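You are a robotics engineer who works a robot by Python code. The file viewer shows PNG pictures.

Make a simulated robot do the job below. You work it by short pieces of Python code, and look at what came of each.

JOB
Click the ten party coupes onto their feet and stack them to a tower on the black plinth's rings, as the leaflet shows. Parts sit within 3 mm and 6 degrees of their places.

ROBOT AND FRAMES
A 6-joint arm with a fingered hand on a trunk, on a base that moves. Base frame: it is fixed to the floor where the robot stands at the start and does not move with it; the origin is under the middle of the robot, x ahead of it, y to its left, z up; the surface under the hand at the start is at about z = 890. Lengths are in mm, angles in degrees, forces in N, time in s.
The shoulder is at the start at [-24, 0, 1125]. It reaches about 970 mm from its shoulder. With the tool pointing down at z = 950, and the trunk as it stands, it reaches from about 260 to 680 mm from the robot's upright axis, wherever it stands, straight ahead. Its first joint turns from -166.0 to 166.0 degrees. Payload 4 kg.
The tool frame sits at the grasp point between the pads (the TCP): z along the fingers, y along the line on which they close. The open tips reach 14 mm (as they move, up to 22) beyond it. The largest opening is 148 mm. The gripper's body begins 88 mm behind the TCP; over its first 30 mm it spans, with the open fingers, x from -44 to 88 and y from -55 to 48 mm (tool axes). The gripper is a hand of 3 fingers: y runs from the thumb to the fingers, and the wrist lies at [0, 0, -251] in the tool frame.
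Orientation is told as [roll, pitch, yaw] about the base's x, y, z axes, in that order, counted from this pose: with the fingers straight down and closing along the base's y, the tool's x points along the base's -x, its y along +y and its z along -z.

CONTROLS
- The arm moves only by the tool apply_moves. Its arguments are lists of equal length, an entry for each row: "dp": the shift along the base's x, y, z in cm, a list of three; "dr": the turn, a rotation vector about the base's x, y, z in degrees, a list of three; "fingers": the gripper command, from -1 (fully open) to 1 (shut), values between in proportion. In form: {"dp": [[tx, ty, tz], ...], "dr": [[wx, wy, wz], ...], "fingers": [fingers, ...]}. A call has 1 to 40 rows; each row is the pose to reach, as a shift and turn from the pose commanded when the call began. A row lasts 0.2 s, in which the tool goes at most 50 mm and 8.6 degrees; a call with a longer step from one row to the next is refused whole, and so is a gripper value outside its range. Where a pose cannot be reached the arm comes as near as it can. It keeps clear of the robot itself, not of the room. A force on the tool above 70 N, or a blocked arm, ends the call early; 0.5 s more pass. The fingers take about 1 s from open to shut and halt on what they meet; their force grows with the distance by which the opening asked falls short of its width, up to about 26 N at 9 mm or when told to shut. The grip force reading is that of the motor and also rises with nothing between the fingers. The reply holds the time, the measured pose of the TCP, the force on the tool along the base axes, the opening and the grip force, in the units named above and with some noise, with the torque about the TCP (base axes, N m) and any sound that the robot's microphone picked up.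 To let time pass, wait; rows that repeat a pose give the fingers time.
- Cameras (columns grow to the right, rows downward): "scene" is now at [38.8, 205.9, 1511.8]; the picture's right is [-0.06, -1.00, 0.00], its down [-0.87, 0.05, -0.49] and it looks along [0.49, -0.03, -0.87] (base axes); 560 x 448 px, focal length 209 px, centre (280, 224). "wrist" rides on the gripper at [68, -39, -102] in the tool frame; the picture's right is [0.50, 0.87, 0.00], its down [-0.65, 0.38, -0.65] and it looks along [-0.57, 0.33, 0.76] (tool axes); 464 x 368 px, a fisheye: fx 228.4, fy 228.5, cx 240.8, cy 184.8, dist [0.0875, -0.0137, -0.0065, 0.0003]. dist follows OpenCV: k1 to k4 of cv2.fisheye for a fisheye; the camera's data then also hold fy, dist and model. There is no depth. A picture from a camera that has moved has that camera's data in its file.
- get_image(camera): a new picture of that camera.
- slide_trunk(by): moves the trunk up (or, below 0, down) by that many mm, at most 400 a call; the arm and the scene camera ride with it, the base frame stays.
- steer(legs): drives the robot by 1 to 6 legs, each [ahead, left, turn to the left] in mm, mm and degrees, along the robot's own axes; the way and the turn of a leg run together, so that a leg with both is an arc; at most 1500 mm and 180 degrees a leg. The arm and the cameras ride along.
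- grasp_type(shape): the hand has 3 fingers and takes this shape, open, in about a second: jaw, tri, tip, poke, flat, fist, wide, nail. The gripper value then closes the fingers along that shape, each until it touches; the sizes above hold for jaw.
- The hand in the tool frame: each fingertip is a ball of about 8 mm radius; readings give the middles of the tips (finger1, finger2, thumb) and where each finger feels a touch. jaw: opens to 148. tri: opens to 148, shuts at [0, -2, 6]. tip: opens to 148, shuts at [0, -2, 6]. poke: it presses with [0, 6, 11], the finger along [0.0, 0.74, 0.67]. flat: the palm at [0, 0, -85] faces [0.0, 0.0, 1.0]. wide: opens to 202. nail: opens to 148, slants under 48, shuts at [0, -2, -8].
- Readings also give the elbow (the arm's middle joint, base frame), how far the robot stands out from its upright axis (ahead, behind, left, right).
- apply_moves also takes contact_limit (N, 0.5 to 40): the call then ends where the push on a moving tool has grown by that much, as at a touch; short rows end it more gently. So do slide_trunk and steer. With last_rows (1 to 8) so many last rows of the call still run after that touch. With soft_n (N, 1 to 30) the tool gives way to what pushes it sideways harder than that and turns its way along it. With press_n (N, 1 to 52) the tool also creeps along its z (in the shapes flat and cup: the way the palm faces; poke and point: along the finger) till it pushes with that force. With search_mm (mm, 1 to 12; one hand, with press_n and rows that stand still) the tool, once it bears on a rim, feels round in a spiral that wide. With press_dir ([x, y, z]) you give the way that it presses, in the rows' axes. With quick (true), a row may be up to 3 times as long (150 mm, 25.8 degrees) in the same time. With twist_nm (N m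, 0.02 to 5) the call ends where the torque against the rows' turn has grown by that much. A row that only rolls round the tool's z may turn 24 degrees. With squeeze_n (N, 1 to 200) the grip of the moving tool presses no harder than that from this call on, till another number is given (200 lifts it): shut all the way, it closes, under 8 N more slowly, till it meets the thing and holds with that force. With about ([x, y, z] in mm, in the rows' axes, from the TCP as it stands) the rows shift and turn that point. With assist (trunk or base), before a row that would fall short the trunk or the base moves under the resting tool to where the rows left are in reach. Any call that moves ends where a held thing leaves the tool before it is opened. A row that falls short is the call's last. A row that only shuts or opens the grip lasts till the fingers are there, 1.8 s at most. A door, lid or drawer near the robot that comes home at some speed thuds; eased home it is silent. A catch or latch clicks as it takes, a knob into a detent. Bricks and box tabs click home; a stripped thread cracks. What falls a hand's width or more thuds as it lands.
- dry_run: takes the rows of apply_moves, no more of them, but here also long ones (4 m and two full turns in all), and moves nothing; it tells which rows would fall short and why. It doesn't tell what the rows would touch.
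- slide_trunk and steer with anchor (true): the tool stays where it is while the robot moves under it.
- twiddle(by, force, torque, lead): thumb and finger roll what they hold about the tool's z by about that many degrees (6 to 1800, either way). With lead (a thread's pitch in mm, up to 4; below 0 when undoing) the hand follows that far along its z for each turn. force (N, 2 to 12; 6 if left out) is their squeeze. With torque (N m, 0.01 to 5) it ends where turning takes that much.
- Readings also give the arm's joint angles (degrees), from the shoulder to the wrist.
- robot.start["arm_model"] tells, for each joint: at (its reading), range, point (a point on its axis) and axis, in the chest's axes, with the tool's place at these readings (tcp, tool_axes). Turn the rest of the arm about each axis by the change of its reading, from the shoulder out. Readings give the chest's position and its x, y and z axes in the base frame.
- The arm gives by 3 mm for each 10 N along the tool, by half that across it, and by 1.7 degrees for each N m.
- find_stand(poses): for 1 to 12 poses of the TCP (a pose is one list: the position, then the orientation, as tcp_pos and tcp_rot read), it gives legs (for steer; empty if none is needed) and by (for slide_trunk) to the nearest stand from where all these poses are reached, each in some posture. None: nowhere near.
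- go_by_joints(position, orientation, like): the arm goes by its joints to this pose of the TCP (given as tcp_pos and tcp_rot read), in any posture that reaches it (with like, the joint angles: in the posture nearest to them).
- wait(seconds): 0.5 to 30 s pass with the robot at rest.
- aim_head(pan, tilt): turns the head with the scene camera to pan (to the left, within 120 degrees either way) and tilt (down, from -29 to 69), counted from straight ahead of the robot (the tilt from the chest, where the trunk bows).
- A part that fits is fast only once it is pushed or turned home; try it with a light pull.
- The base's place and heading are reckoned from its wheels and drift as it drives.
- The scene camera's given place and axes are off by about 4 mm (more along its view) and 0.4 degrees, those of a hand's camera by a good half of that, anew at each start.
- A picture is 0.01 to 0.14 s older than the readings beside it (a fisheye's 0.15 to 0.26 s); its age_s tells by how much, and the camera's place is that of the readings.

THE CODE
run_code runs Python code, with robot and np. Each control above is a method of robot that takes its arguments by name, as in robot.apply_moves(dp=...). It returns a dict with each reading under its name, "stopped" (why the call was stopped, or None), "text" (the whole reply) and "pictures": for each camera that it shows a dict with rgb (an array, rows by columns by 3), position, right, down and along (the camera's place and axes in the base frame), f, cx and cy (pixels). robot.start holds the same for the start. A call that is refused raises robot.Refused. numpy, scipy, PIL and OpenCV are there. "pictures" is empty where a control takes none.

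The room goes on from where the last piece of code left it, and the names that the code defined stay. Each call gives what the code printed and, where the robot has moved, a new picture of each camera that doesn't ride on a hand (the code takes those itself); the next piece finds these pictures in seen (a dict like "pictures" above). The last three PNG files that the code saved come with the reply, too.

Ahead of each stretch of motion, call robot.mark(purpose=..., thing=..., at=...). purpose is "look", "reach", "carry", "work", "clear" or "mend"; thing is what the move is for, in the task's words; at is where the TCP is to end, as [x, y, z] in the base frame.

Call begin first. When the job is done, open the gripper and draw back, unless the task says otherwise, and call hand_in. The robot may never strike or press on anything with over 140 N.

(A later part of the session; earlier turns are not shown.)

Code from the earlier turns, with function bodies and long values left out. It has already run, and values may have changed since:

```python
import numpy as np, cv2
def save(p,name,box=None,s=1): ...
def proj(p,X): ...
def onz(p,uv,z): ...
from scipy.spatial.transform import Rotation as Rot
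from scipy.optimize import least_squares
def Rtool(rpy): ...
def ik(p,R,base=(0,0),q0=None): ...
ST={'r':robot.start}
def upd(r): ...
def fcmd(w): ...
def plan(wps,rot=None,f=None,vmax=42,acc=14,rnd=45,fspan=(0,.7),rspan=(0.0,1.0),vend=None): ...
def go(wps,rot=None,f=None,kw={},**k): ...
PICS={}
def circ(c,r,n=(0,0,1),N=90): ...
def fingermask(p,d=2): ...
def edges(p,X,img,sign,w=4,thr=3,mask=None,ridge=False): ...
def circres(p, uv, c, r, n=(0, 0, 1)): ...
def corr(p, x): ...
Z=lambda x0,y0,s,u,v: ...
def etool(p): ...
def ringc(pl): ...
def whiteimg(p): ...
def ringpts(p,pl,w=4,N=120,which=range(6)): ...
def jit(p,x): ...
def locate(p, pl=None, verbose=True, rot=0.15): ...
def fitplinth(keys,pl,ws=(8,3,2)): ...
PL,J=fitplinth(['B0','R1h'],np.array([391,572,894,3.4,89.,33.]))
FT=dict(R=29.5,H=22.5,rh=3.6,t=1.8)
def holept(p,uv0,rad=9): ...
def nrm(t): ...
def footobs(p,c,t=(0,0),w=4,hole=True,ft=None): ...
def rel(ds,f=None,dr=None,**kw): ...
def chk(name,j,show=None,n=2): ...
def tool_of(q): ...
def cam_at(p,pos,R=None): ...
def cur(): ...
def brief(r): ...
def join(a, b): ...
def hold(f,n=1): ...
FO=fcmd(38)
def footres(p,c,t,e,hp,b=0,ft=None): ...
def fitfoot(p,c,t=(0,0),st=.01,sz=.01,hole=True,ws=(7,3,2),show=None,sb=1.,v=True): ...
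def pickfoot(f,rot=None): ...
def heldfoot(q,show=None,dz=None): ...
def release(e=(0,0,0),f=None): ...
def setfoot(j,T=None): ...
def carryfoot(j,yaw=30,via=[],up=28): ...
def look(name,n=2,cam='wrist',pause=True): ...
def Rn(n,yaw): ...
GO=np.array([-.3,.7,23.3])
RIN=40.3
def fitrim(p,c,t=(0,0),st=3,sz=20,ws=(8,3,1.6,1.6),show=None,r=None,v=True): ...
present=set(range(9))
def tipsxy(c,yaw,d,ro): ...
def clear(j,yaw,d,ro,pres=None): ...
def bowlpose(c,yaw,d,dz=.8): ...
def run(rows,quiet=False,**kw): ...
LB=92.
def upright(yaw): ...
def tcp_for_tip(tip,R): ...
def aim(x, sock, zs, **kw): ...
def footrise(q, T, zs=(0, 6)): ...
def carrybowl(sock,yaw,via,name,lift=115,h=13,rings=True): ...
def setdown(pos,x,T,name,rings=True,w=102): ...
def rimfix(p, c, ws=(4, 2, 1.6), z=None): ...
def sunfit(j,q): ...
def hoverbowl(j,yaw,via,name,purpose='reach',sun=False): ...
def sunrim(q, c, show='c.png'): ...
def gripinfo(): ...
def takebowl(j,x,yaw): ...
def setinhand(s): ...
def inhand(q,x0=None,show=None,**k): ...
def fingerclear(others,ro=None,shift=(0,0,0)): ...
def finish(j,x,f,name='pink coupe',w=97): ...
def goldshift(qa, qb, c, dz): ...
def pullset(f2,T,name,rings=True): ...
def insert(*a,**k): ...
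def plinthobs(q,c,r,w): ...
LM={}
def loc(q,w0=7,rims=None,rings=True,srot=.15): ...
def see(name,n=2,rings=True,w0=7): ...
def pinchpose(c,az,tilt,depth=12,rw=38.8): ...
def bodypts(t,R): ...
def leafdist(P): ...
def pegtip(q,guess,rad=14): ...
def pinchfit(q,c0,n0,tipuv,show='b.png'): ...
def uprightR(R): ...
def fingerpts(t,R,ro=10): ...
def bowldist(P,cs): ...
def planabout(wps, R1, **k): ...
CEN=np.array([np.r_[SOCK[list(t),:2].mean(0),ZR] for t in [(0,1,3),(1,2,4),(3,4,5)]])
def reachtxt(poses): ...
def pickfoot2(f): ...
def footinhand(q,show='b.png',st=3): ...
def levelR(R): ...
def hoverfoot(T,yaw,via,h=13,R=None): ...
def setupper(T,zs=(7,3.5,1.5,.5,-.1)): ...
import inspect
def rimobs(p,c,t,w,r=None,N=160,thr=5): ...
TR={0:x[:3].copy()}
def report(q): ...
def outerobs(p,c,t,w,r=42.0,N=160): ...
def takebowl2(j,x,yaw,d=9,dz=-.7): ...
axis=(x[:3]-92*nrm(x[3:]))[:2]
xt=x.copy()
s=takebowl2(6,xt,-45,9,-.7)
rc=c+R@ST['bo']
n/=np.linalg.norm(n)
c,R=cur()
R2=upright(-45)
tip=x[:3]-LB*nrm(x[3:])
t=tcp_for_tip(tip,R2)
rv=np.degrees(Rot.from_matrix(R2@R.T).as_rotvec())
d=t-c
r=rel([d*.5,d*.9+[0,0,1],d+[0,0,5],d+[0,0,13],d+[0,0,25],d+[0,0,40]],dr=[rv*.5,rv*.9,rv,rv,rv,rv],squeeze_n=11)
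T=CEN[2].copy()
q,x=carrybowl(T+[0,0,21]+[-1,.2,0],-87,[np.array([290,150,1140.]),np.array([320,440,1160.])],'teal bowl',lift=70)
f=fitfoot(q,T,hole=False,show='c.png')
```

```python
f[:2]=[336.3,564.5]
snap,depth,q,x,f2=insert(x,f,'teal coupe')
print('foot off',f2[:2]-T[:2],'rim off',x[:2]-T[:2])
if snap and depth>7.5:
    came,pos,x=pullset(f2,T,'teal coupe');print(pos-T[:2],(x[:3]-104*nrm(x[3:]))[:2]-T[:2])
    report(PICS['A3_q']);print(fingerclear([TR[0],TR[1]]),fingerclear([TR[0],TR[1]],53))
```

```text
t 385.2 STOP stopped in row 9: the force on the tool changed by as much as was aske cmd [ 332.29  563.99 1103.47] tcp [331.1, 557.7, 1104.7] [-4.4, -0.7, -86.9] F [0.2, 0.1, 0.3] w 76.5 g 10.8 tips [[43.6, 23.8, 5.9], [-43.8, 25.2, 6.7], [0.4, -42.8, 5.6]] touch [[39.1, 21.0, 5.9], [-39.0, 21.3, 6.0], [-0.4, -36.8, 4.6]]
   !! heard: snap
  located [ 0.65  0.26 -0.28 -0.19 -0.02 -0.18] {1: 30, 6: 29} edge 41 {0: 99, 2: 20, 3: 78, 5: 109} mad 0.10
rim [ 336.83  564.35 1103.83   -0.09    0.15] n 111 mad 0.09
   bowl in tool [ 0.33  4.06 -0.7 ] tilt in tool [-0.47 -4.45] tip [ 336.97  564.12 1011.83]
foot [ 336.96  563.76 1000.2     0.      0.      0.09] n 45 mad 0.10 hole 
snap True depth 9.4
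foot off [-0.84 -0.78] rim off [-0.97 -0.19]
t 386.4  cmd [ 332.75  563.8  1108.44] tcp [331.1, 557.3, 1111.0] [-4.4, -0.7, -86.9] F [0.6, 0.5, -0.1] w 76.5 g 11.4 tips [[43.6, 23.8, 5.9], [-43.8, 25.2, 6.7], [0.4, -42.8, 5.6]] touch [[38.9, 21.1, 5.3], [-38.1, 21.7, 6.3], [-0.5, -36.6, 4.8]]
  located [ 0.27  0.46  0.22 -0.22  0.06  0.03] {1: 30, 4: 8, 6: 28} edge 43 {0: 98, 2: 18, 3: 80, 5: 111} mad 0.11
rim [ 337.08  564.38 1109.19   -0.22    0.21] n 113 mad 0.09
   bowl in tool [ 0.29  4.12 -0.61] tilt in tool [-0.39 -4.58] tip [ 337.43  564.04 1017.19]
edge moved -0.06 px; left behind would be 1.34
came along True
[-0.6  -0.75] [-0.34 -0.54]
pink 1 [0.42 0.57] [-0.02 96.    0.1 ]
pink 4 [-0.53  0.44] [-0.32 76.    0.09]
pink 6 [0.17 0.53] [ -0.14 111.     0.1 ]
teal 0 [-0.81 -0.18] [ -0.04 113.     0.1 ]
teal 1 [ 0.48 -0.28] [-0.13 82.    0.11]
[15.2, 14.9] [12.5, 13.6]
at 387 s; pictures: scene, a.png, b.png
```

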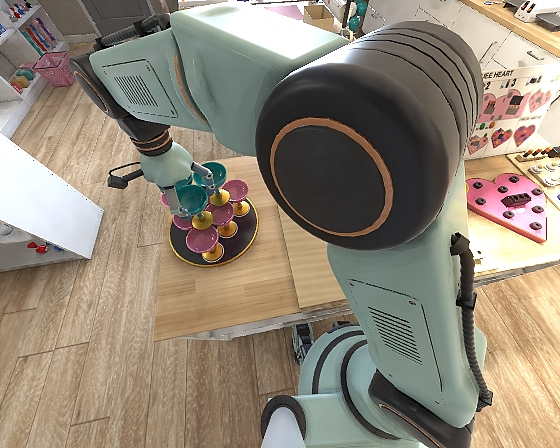

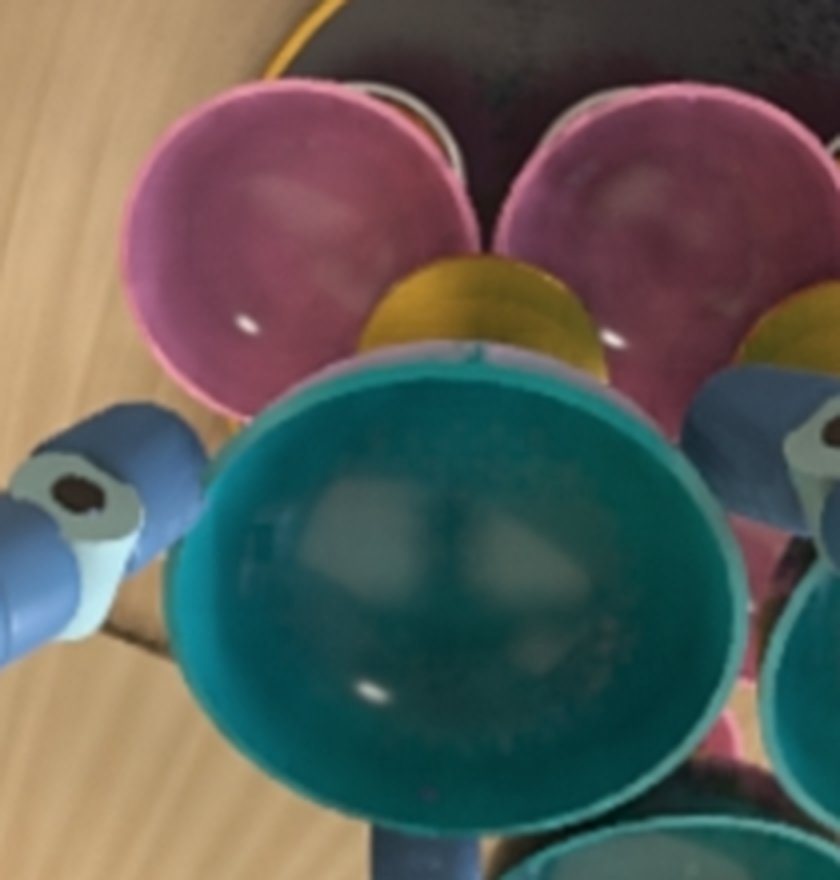

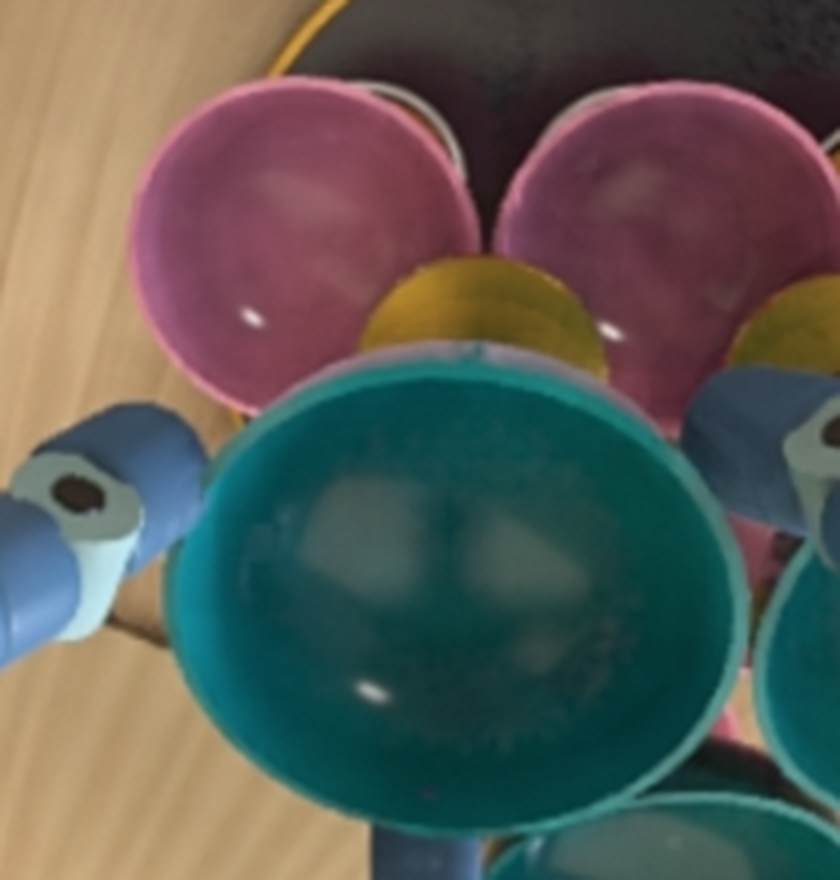

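```python
q,x=setdown(pos,x,T,'teal coupe',w=93.5)
TR[2]=x[:3].copy()
report(q);print(fingerclear([TR[0],TR[1],TR[2]]))
```

```text
shift [0.47 0.65 0.  ]
t 388.0  cmd [ 333.41  564.52 1103.6 ] tcp [331.2, 559.3, 1105.7] [-4.4, -0.7, -86.9] F [0.3, 0.9, 0.2] w 77.4 g 6.1 tips [[43.6, 23.8, 5.9], [-43.8, 25.2, 6.7], [-0.4, -43.2, 6.0]] touch [[39.5, 20.8, 5.5], [-39.0, 22.1, 6.4], [-0.5, -37.4, 5.6]]
t 389.0  cmd [ 333.41  564.52 1103.6 ] tcp [331.2, 559.3, 1106.0] [-4.4, -0.7, -86.9] F [0.07, -0.01, -0.28] w 94.8 g 0.0 tips [[49.3, 28.5, 5.9], [-48.9, 28.1, 6.1], [-0.2, -54.5, 6.0]] touch None
  located [-0.72 -0.36  0.2  -0.22 -0.04 -0.02] {1: 30, 4: 6, 6: 27} edge 41 {0: 95, 2: 20, 3: 84, 5: 107} mad 0.11
rim [ 336.84  564.19 1103.55   -0.14    0.2 ] n 121 mad 0.10
   bowl in tool [0.23 4.15 0.23] tilt in tool [-0.42 -4.5 ] tip [ 337.07  563.87 1011.55]
foot [ 336.75  563.45 1000.2     0.      0.      0.25] n 45 mad 0.15 hole 
OFF rim [-0.96 -0.35] foot [-1.06 -1.09]
pink 1 [0.43 0.55] [-0.03 93.    0.1 ]
pink 4 [-0.43  0.26] [-0.15 82.    0.1 ]
pink 6 [0.26 0.51] [ -0.06 107.     0.1 ]
teal 0 [-0.84 -0.26] [  0.03 107.     0.1 ]
teal 1 [ 0.46 -0.34] [-0.14 74.    0.1 ]
teal 2 [-1.06 -0.29] [  0.02 122.     0.1 ]
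[12.2, 12.2, 10.4]
at 390 s; pictures: scene, c.png
```

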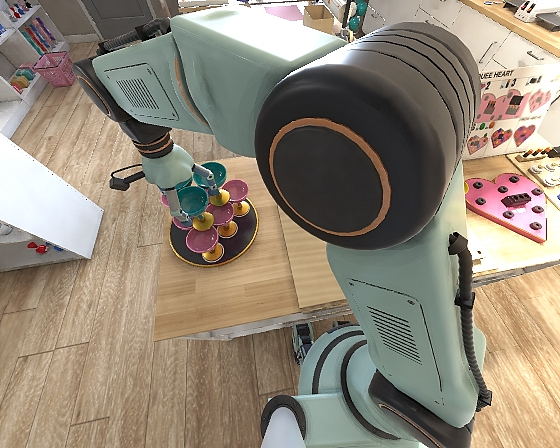

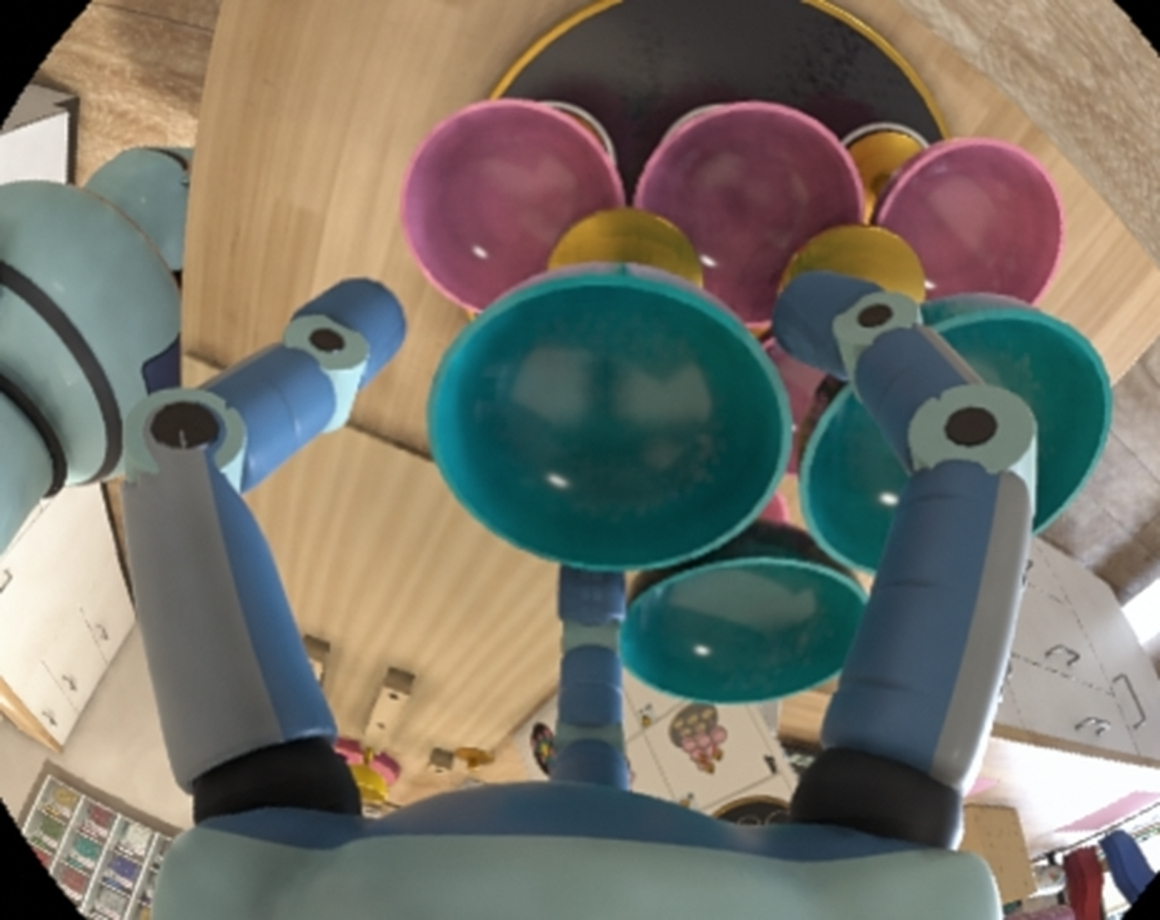

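```python
TR[0]=np.array([411.1,612.55,1103.75]);TR[1]=np.array([416.9,524.0,1103.8]);TR[2]=np.array([336.8,564.22,1103.7])
F10=np.array([567.2,-169.4,898.7]);yaw=10
R=Rtool([0,0,yaw]);t=F10+[0,0,23.3]
print(reachtxt([(t+[0,0,40],R),(t,R),(t+[-10,5,110],R)]))
robot.mark(purpose='reach',thing='foot',at=t.tolist())
c,_=cur()
go([c+[0,0,55],np.array([410,330,1155.]),np.array([520,-70,1060.]),F10+[0,0,100],F10+[0,0,63]],[0,0,yaw],FO,rnd=40,rspan=(.08,.85),fspan=(.15,.6))
q=see('F10',rings=False);x=fitfoot(q,F10,sz=.7,sb=.1,show='b.png');save(q,'a.png',None,2.5);print(ST['r']['joint angles'])
```

```text
every row is in reach
t 394.7  cmd [ 567.2 -169.4  961.7] tcp [566.2, -175.2, 963.4] [0.0, -0.1, 10.0] F [0.6, 0.5, 0.0] w 38.7 g 0.1 tips [[23.8, 14.2, 5.8], [-22.6, 13.2, 6.9], [0.0, -26.9, 6.4]] touch None
foot [ 570.07 -170.43  898.64    0.      0.     -0.03] n 67 mad 0.15 hole [-0.04 -0.36]
[28.8, 55.4, 0.0, 43.0, 3.7, 74.8, -129.8]
at 395 s; pictures: scene, b.png, a.png
```

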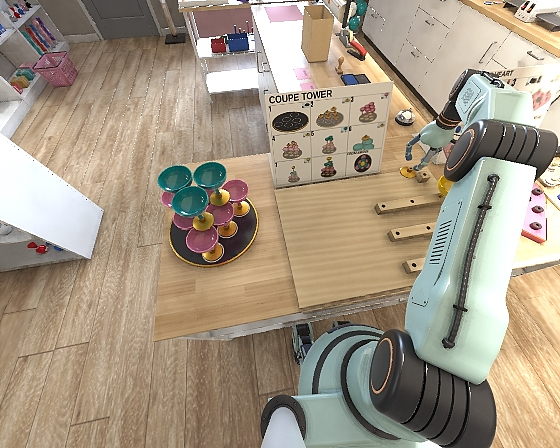

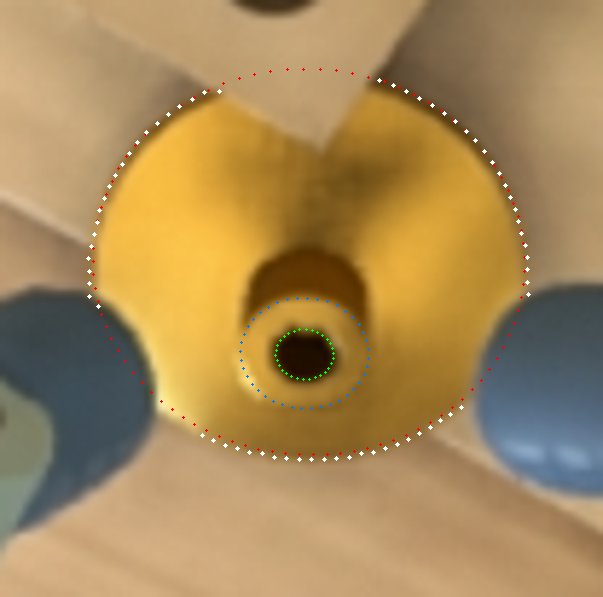

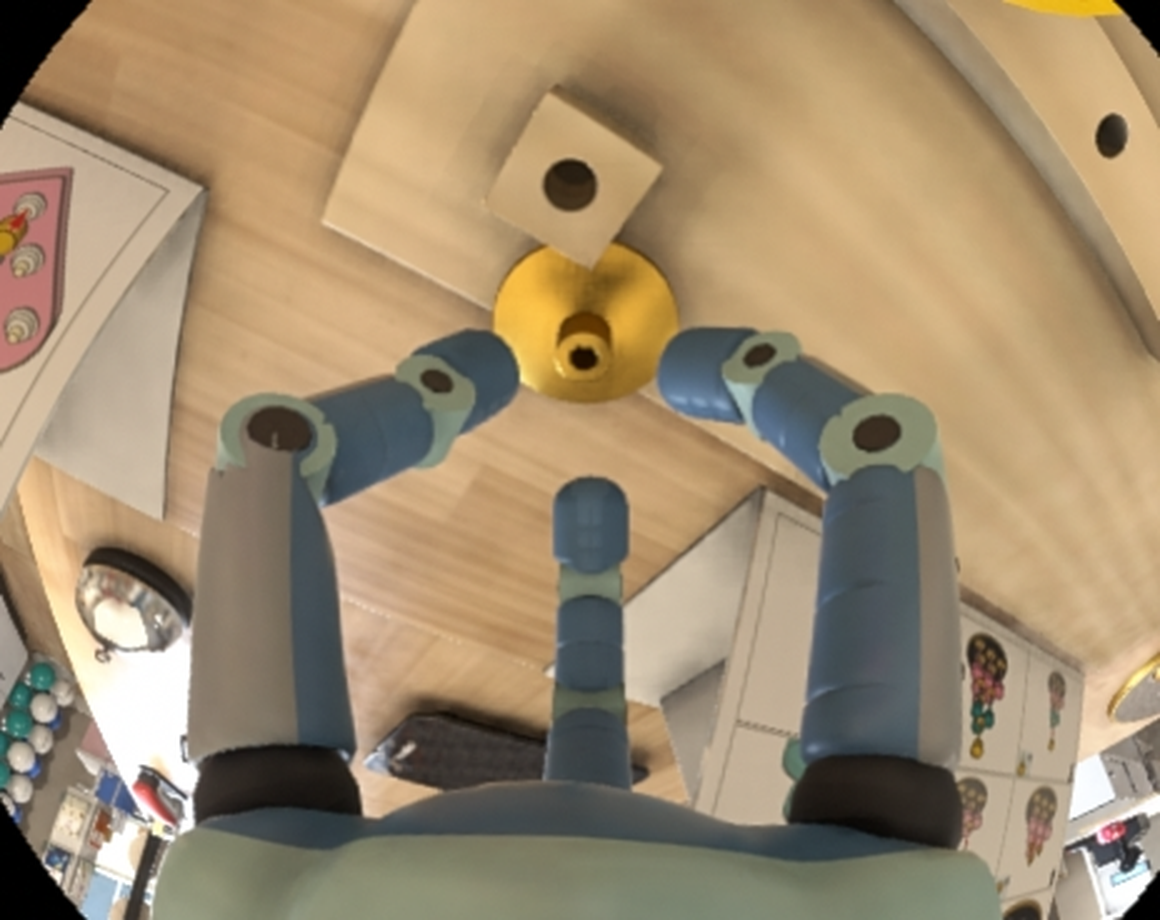

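```python
for uv in [(590,268),(663,168),(484,203),(555,87),(570,185)]:
    P=onz(q,np.array(uv)/2.5-.3,924) if len(inspect.signature(onz).parameters)==3 else onz(q,uv[0]/2.5-.3,uv[1]/2.5-.3,924)
    P=np.ravel(P);print(P,np.linalg.norm(P[:2]-x[:2]))
print(GO)
```

```text
[ 546.12 -187.25  924.  ] 29.264893309116214
[ 515.21 -190.33  924.  ] 58.35540791463501
[ 548.85 -218.21  924.  ] 52.28225438119409
[ 516.6 -221.3  924. ] 73.80103299538133
[ 532.48 -204.46  924.  ] 50.70826300237176
[-0.3  0.7 23.3]
at 395 s; pictures: none, as the robot has not moved
```

```python
pickfoot2(x)
for k in range(3): LM[6+k]=TR[k].copy()
TOP=np.array([388.75,567.2,1103.75])
c,_=cur()
q,x=hoverfoot(TOP,30,[c+[4,3,12],c+[4,4,70],np.array([525,-40,1065.]),np.array([430,340,1165.])])
print(x[:3]-TOP);report(q);brief(ST['r'])
```

```text
t 397.8  cmd [ 569.9  -171.18  921.93] tcp [568.2, -176.9, 924.6] [0.0, -0.2, 10.0] F [0.03, -0.18, 0.13] w 11.1 g 10.6 tips [[12.4, 6.9, 5.2], [-12.8, 8.0, 6.0], [0.0, -12.7, 5.8]] touch [[6.7, 3.1, 4.6], [-6.9, 5.9, 6.1], [-1.2, -6.6, 6.8]]
t 403.9  cmd [ 388.84  566.44 1140.05] tcp [388.3, 561.1, 1139.5] [-0.3, 0.2, 29.6] F [-0.6, -0.6, -0.4] w 11.0 g 11.6 tips [[10.6, 6.9, 5.8], [-12.1, 7.7, 4.9], [-0.1, -11.1, 4.9]] touch [[6.9, 3.1, 5.2], [-7.8, 5.9, 4.9], [-1.0, -5.9, 4.8]]
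  located [-1.23  1.2  -0.88 -0.07 -0.11  0.02] {2: 6, 3: 16, 6: 31} edge 5 {2: 88, 4: 85, 5: 74, 6: 28, 7: 105, 8: 71} mad 0.19
foot [ 387.93  567.95 1115.85   -0.     -0.23   -0.29] n 3 mad 0.03 hole [0.   0.01]
   foot in tool [-0.33  0.3  23.32] [ 0.12 -0.2 ]
[-0.82  0.75 12.1 ]
pink 3 [ 0.19 -1.07] [-0.1 87.   0.1]
pink 5 [0.52 0.2 ] [-0.16 82.    0.1 ]
pink 6 [0.08 0.61] [-0.05 78.    0.1 ]
teal 0 [-0.96 -0.13] [-0.01 28.    0.1 ]
teal 1 [ 0.22 -0.34] [ -0.02 101.     0.1 ]
teal 2 [-1.25 -0.55] [-0.03 70.    0.09]
t 404.4  cmd [ 387.79  567.53 1139.17] tcp [387.8, 560.9, 1140.0] [-0.3, 0.2, 29.6] F [0.16, -0.05, -0.55] w 11.0 g 12.0 tips [[10.6, 6.9, 5.8], [-12.1, 7.7, 4.9], [-0.1, -11.1, 4.9]] touch [[7.1, 2.5, 4.7], [-8.0, 5.2, 4.7], [-1.6, -6.3, 5.1]]
at 404 s; pictures: scene, a.png, b.png
```

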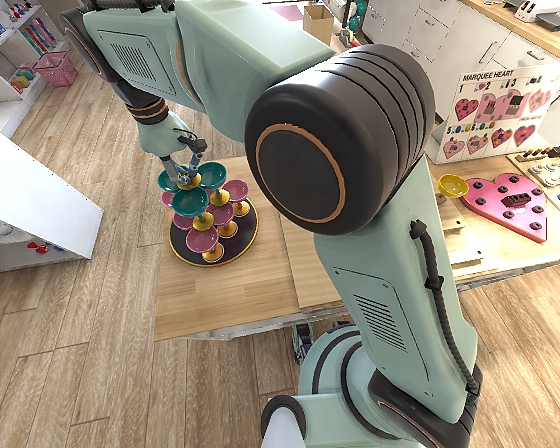

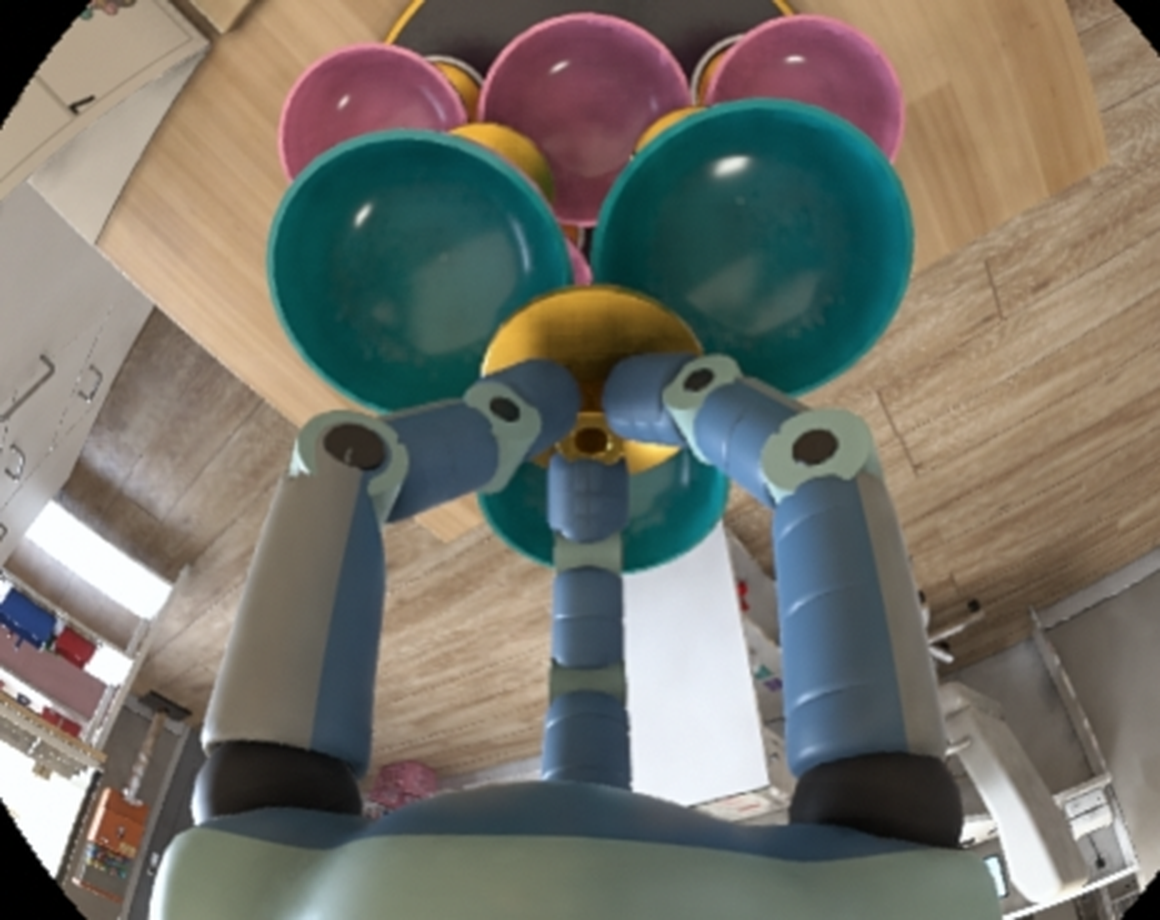

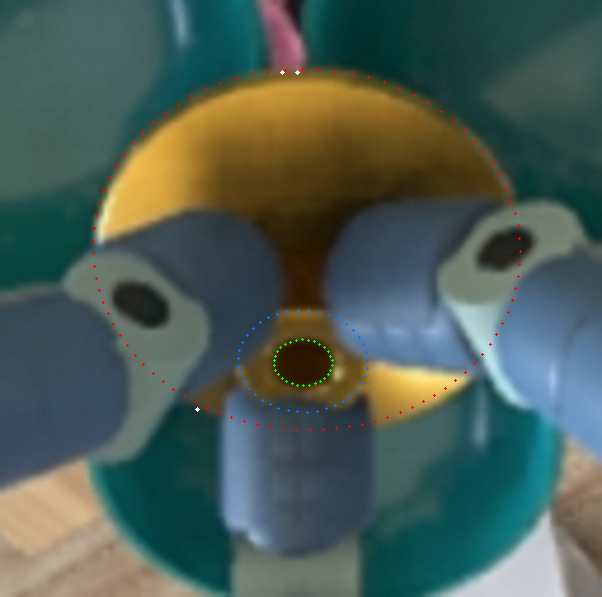

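```python
_footobs0=footobs
def footobs(p,c,t=(0,0),w=4,hole=True,ft=None):
    if c[2]<1080: return _footobs0(p,c,t,w,hole,ft)
    ft=ft or FT;n=nrm(t);I=p['rgb'].astype(float);R_,G_,B_=I[...,0],I[...,1],I[...,2]
    img=R_-.7*B_
    fm=((B_>R_*1.15)&(B_>G_*1.15))|((G_>R_*1.0)&(G_<R_*1.3)&(B_>G_*.8)&(G_>70))
    fm=cv2.dilate(cv2.morphologyEx(fm.astype(np.uint8),cv2.MORPH_OPEN,np.ones((3,3),np.uint8)),np.ones((5,5),np.uint8))>0
    X=circ(c+n*ft['t']/2,ft['R']+.3,n,N=100)
    e,ids=edges(p,X,img,-1,w=w,mask=fm,thr=5)
    top=c+n*ft['H'];hu=proj(p,top)[0];sc=228/np.linalg.norm(top-p['position'])
    cu=proj(p,c)[0];ok=[]
    for u in e:
        o=u+3.5*(u-cu)/np.linalg.norm(u-cu);col=I[int(round(o[1])),int(round(o[0]))]
        ok.append(col[1]>col[0]*1.3 and np.hypot(*(u-hu))>10*sc)
    e=e[np.array(ok,bool)] if len(e) else e
    return e,(holept(p,hu,5*sc)[0] if hole else None)
ST['fo']=np.array([-.3,.5,23.3]);x=footinhand(q);print(x[:3]-TOP)
```

```text
foot [ 387.41  568.28 1115.79    1.43   -0.75   -0.28] n 49 mad 0.41 hole [0.11 0.11]
   foot in tool [-0.05  0.84 23.37] [-0.87 -1.36]
[-1.34  1.08 12.04]
at 404 s; pictures: b.png
```

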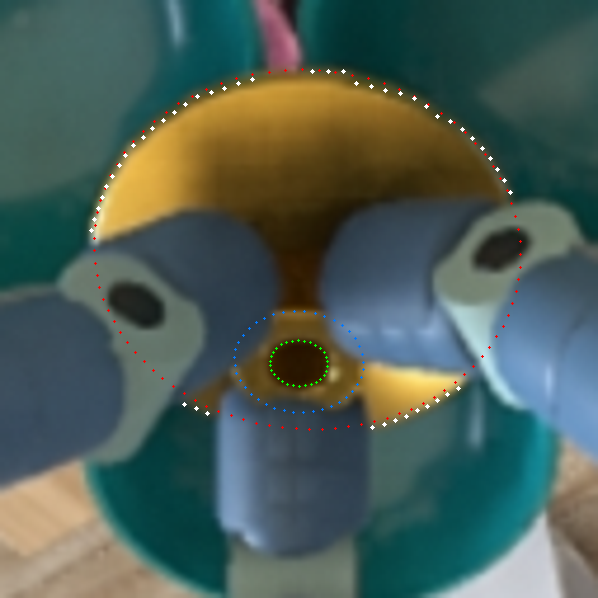

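```python
ST['fo']=np.array([-.2,.55,23.3]);n=np.array([-.006,-.012,-1]);ST['fn']=n/np.linalg.norm(n)
q,e=setupper(TOP,zs=(7,3.5,1.5,.4,-.3));report(q)
```

```text
t 405.5  cmd [ 388.59  566.8  1126.75] tcp [389.7, 559.9, 1130.6] [-0.6, -0.4, 30.2] F [-0.2, -0.2, 1.3] w 11.0 g 12.2 tips [[10.6, 6.9, 5.8], [-12.1, 7.7, 4.9], [-0.1, -11.1, 4.9]] touch [[7.0, 4.2, 4.6], [-8.1, 5.0, 4.7], [-0.3, -5.8, 5.0]]
  located [ 0.21  0.08  1.39 -0.09 -0.03  0.05] {3: 19, 6: 30} edge 6 {1: 16, 2: 85, 4: 88, 5: 75, 6: 36, 7: 91, 8: 93} mad 0.20
foot [ 388.97  567.75 1104.64   -0.08   -0.65   -0.31] n 48 mad 0.44 hole [0.11 0.2 ]
   foot in tool [-0.51  1.05 23.41] [ 0.05 -1.21]
foot [ 389.33  568.25 1103.75    0.     -0.     -0.02] n 48 mad 0.39 hole [0.23 0.38]
left [-0.58 -1.05  0.  ] free fit [-0.22 -0.55 -0.89]
t 406.0  cmd [ 388.79  566.75 1128.05] tcp [389.7, 559.9, 1130.6] [-0.6, -0.4, 30.2] F [0.34, 0.05, 1.04] w 11.0 g 11.8 tips [[10.6, 6.9, 5.8], [-12.1, 7.7, 4.9], [-0.1, -11.1, 4.9]] touch [[7.6, 4.5, 4.7], [-7.1, 5.4, 5.6], [0.1, -5.4, 4.5]]
pink 3 [ 0.1  -1.16] [-0.16 87.    0.09]
pink 5 [0.57 0.23] [-0.11 86.    0.1 ]
pink 6 [0.29 0.65] [-0.02 81.    0.09]
teal 0 [-1.54 -0.07] [ 0.61 36.    0.11]
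teal 1 [ 0.19 -0.28] [-0.04 92.    0.1 ]
teal 2 [-1.14 -0.52] [-0.01 96.    0.1 ]
at 406 s; pictures: scene, c.png
```

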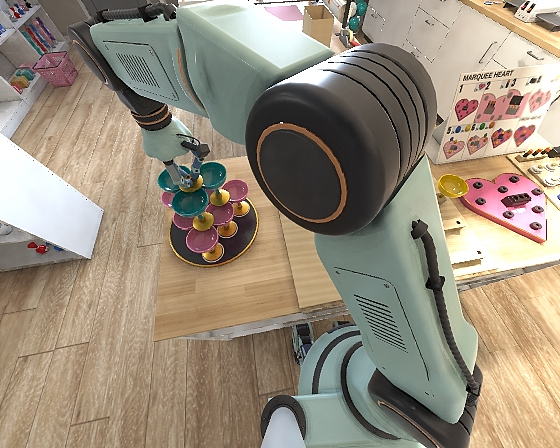

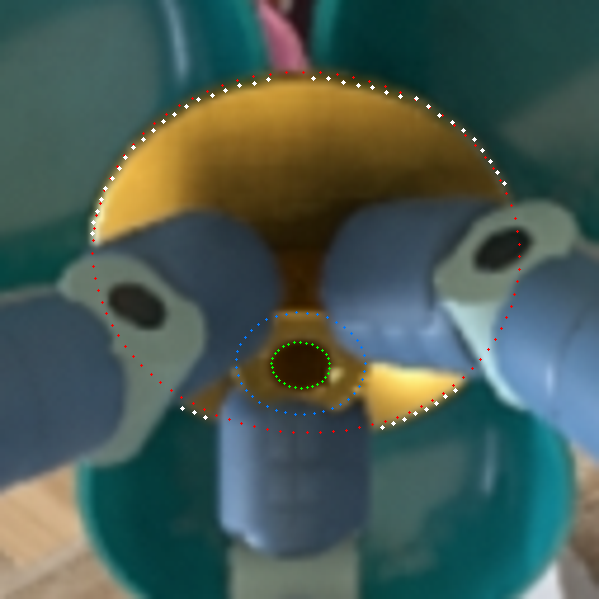

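```python
release()
q=see('Ur');y=fitfoot(q,TOP,show='c.png');print('foot off',y[:2]-PL[:2]);report(q);save(q,'a.png',None,2.5)
FTOP=y.copy()
```

```text
t 407.2  cmd [ 388.79  566.75 1128.05] tcp [389.7, 559.9, 1130.2] [-0.6, -0.4, 30.2] F [0.18, 0.17, 0.69] w 39.2 g 0.0 tips [[24.1, 13.9, 5.8], [-23.7, 14.7, 5.9], [0.1, -27.4, 5.9]] touch None
  located [ 0.07  0.1  -0.35 -0.07 -0.02  0.04] {3: 14, 6: 31} edge 6 {0: 19, 2: 87, 4: 86, 5: 72, 6: 61, 7: 97, 8: 82} mad 0.21
foot [ 389.35  568.03 1103.75    0.     -0.     -0.03] n 56 mad 0.13 hole [0.08 0.37]
foot off [0.49 0.79]
pink 1 [-11.83  -1.28] [ 0.04 36.    0.19]
pink 3 [ 0.11 -1.12] [-0.13 87.    0.09]
pink 5 [0.56 0.21] [-0.15 82.    0.02]
pink 6 [0.27 0.64] [-0.04 73.    0.09]
teal 0 [-0.87 -0.21] [-0.06 62.    0.1 ]
teal 1 [ 0.18 -0.29] [-0.03 97.    0.1 ]
teal 2 [-1.09 -0.51] [-0.  87.   0.1]
at 408 s; pictures: scene, c.png, a.png
```

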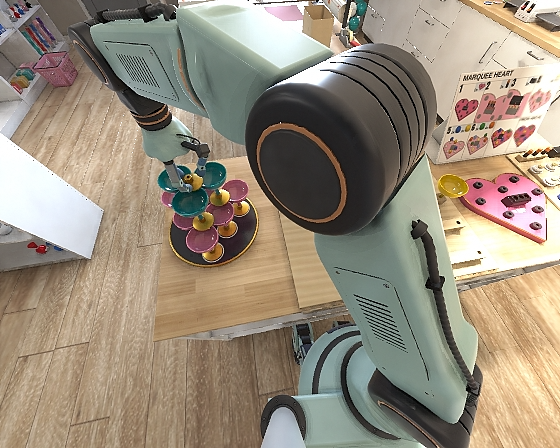

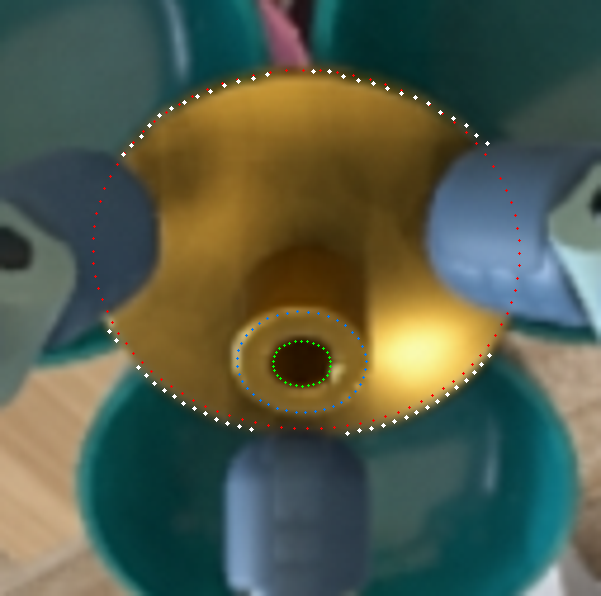

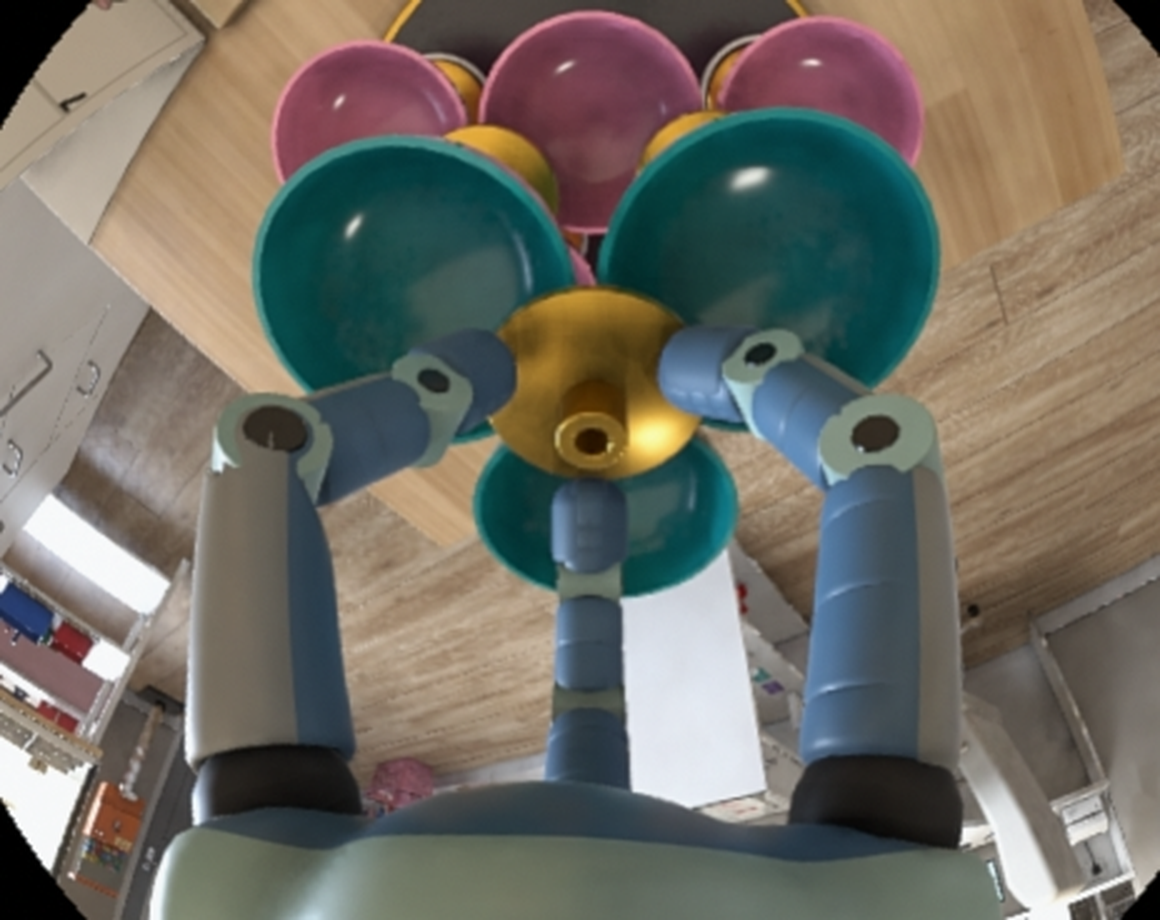

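```python
R=Rtool([0,0,30])
for z in (1230,1240,1250,1260,1270):
    print(z,reachtxt([((389,567,z),R)]),'|',reachtxt([((410,440,z),R)]),'|',reachtxt([((430,250,z),R)]))
print(ik(np.array([389,567,1240.]),R,(-19.5,156)))
print(reachtxt([((426,-214,1020),Rtool([0,0,10])),((426,-214,990),Rtool([0,0,10])),((426,-214,1110),Rtool([0,0,10]))]))
```

```text
1230 every row is in reach | every row is in reach | every row is in reach
1240 every row is in reach | every row is in reach | every row is in reach
1250 every row is in reach | every row is in reach | every row is in reach
1260 every row is in reach | every row is in reach | every row is in reach
1270 every row is in reach | every row is in reach | every row is in reach
(array([-47.,  33.,  42.,  -6., 100., -74.]), np.float64(0.0))
every row is in reach
at 408 s; pictures: scene
```

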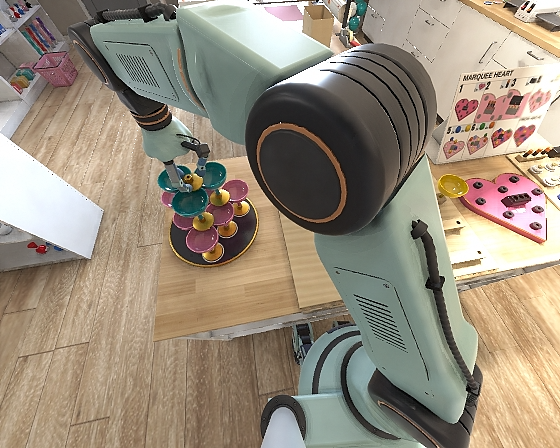

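```python
DOFF=3
c,_=cur()
try:
    x=hoverbowl(2,10,[c+[0,0,50],np.array([405,380,1172.])],'yellow bowl')
except Exception as ex:
    print('ERR',ex)
```

```text
t 412.9  cmd [ 427.11 -217.42 1018.2 ] tcp [427.2, -224.1, 1019.1] [-0.5, -0.2, 10.2] F [-0.5, 0.7, 0.3] w 106.8 g 0.1 tips [[52.4, 29.7, 5.9], [-52.9, 30.7, 5.8], [0.3, -61.7, 6.0]] touch None
rim [ 427.32 -216.29  990.55   -0.14   -0.27] n 160 mad 0.10
expected [ 426.58 -214.47  990.4 ]
at 413 s; pictures: scene, b.png, a.png
```

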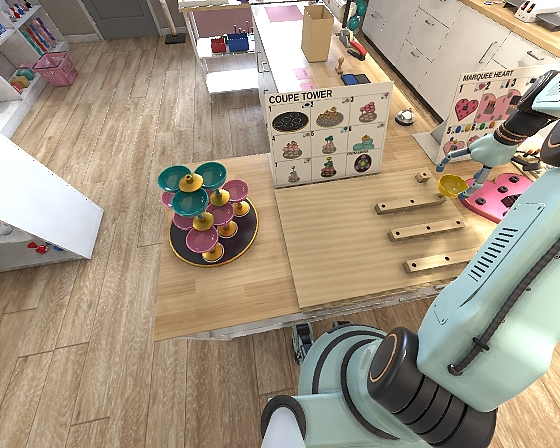

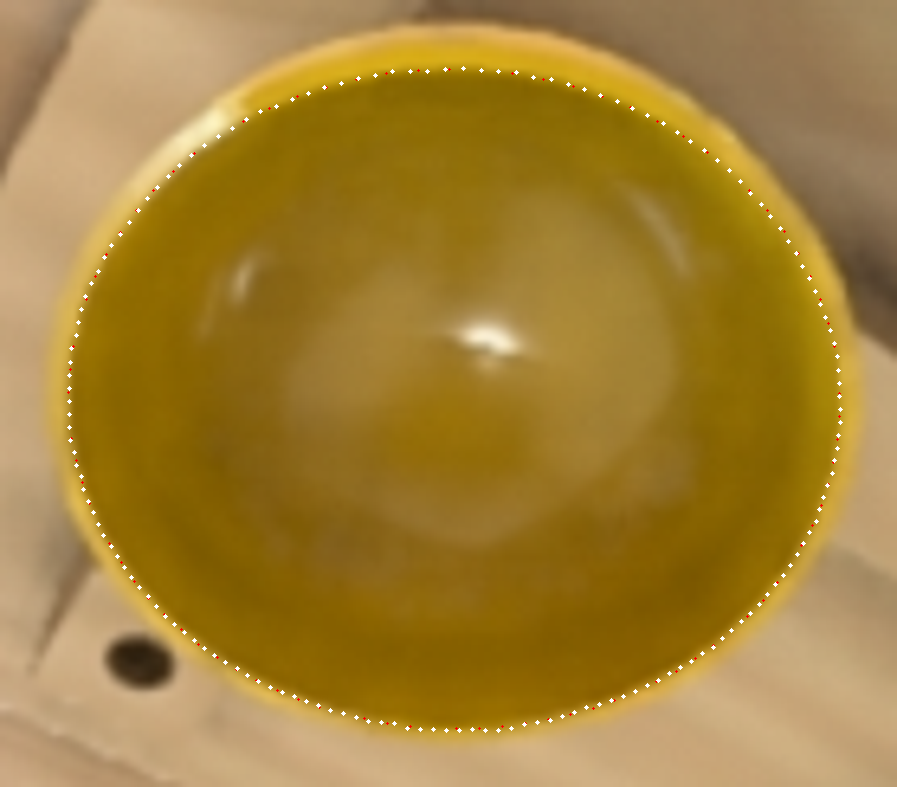

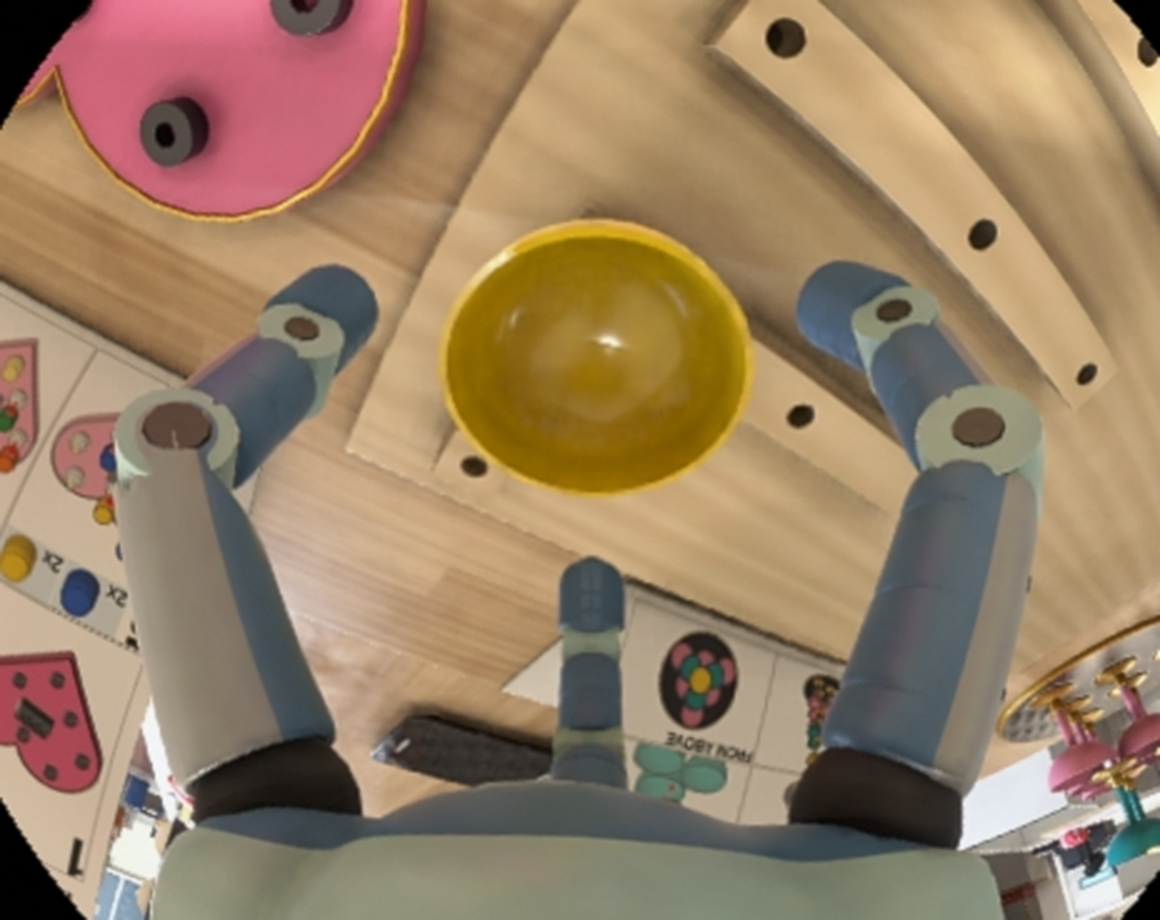

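```python
_rimobs1=rimobs
def rimobs(p,c,t,w,r=None,N=160,thr=5):
    if not(c[2]>1160 or ST.get('yellow')): return _rimobs1(p,c,t,w,r,N,thr)
    r=RIN if r is None else r
    I=p['rgb'].astype(float);R_,G_,B_=I[...,0],I[...,1],I[...,2]
    img=(R_+G_)/2-.15*B_
    fm=((B_>R_*1.15)&(B_>G_*1.15))|((G_>R_*1.0)&(G_<R_*1.3)&(B_>G_*.8)&(G_>70))
    fm=cv2.dilate(cv2.morphologyEx(fm.astype(np.uint8),cv2.MORPH_OPEN,np.ones((3,3),np.uint8)),np.ones((3,3),np.uint8))>0
    fm|=cv2.dilate((I.min(2)>170).astype(np.uint8),np.ones((5,5),np.uint8))>0
    fm[312:]=True
    return edges(p,circ(c,r,nrm(t),N),img,1,w=w,mask=fm,thr=4)[0]
ST['yellow']=True;x2=fitrim(PICS['b2h_q'],x[:3],sz=2);ST['yellow']=False
x=(x+x2)/2
s=takebowl2(2,x,10,3,-.2)
F=np.array(ST['r'].get('mean force',[0,0,0]));print('side force',F)
ST['bo']=np.array([s[0],s[1],0.]);n=np.array([s[0]/92,(s[1]-3)/92,-1.]);ST['bn']=n/np.linalg.norm(n)
if np.linalg.norm(F[:2])>1.3: raise Exception('wedged')
T=np.r_[FTOP[:2],1103.75]
R=upright(30);t=tcp_for_tip(T+[0,0,21+13],R);c,_=cur()
robot.mark(purpose='carry',thing='yellow bowl',at=(t-[0,0,22]).tolist())
r=run(plan([c+[0,0,110],np.array([415,330,1250.]),t+[0,0,28],t],R,rnd=45,vmax=40,acc=9,rspan=(.18,.9)),squeeze_n=11)
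if r['stopped']: raise Exception(r['stopped'])
q=see('A1');x=inhand(q,show='b.png');save(q,'a.png',None,2.5)
f=fitfoot(q,T,hole=False,show='c.png');print('off',f[:2]-PL[:2]);report(q);print(ST['r']['text'])
```

```text
rim [ 427.37 -216.28  990.4    -0.03   -0.17] n 156 mad 0.09
t 414.5  cmd [ 427.87 -219.24  990.27] tcp [427.2, -224.8, 992.6] [-0.5, -0.2, 10.2] F [0.2, 0.1, 0.5] w 106.8 g 0.0 tips [[52.4, 29.7, 5.9], [-52.9, 30.7, 5.8], [0.3, -61.7, 6.0]] touch None
t 417.3  cmd [ 427.87 -219.24  990.27] tcp [427.0, -224.8, 992.6] [-0.5, -0.2, 10.2] F [-0.16, 0.22, -0.08] w 79.2 g 10.6 tips [[42.5, 24.7, 6.3], [-42.3, 23.2, 6.0], [0.1, -46.1, 5.8]] touch [[37.2, 22.4, 6.2], [-37.1, 21.6, 6.2], [1.0, -41.7, 4.7]]
tips circle [ 0.49  1.76 47.86] ok True
side force [-0.16  0.22 -0.08]
t 423.4  cmd [ 390.66  566.75 1229.77] tcp [390.5, 560.7, 1229.5] [-0.7, 0.2, 29.7] F [0.2, -0.4, -0.3] w 79.2 g 10.7 tips [[41.3, 24.3, 5.9], [-41.5, 24.0, 5.0], [0.1, -46.1, 5.8]] touch [[36.2, 22.2, 6.4], [-36.7, 20.6, 5.8], [0.6, -41.8, 4.6]]
  located [-0.75  0.35  0.   -0.04 -0.13 -0.04] {3: 17, 6: 17} edge 9 {2: 95, 3: 17, 4: 77, 5: 91, 6: 30, 7: 109, 8: 118} mad 0.22
rim [ 390.44  566.06 1230.37    0.97   -1.98] n 112 mad 0.10
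   bowl in tool [ 0.26 -0.95 -0.53] tilt in tool [ 0.45 -2.97] tip [ 388.88  569.23 1138.43]
foot [ 389.1   568.25 1103.75   -0.      0.      0.43] n 53 mad 0.07 hole 
off [0.24 1.01]
pink 3 [ 0.27 -1.56] [-0.33 96.    0.1 ]
pink 5 [ 0.42 -0.05] [-0.51 77.    0.1 ]
pink 6 [-0.55  0.42] [-0.43 92.    0.09]
teal 0 [-1.94  0.98] [ 0.01 26.    0.35]
teal 1 [ 0.32 -0.46] [ -0.1  109.     0.09]
teal 2 [-1.29 -0.54] [ -0.23 119.     0.11]
time_s: 423.9
tcp_pos: [390.4, 560.6, 1229.4]
tcp_rot: [-0.7, 0.2, 29.7]
contact_force: [-1.3, 0.9, -0.5]
mean force: [-0.17, -0.1, -0.36]
wrist_torque: [-0.03, -0.03, 0.03]
grip_width: 79.2
gripper_force: 11.3
shape: jaw
fingertips: [[41.3, 24.3, 5.9], [-41.5, 24.0, 5.0], [0.1, -46.1, 5.8]]
touch: [[36.2, 21.3, 5.9], [-37.1, 21.3, 6.6], [1.6, -41.4, 4.8]]
joint angles: [-47.2, 32.2, 0.0, 45.0, -6.2, 98.0, -73.8]
elbow: [153.9, 324.7, 1398.2]
trunk travel left (down, up): [-275.0, 42.0]
robot x, y, heading: [-21.6, 153.9, -0.2]
stands out: [462.0, 278.0, 481.0, 260.0]
chest position: [-73.0, 155.9, 1128.5]
chest axes: [[0.9912, -0.0038, -0.1322], [0.0038, 1.0, 0.0], [0.1322, -0.0005, 0.9912]]
head pan, tilt: [-3.6, 60.6]
at 424 s; pictures: scene, b.png, a.png, c.png
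```

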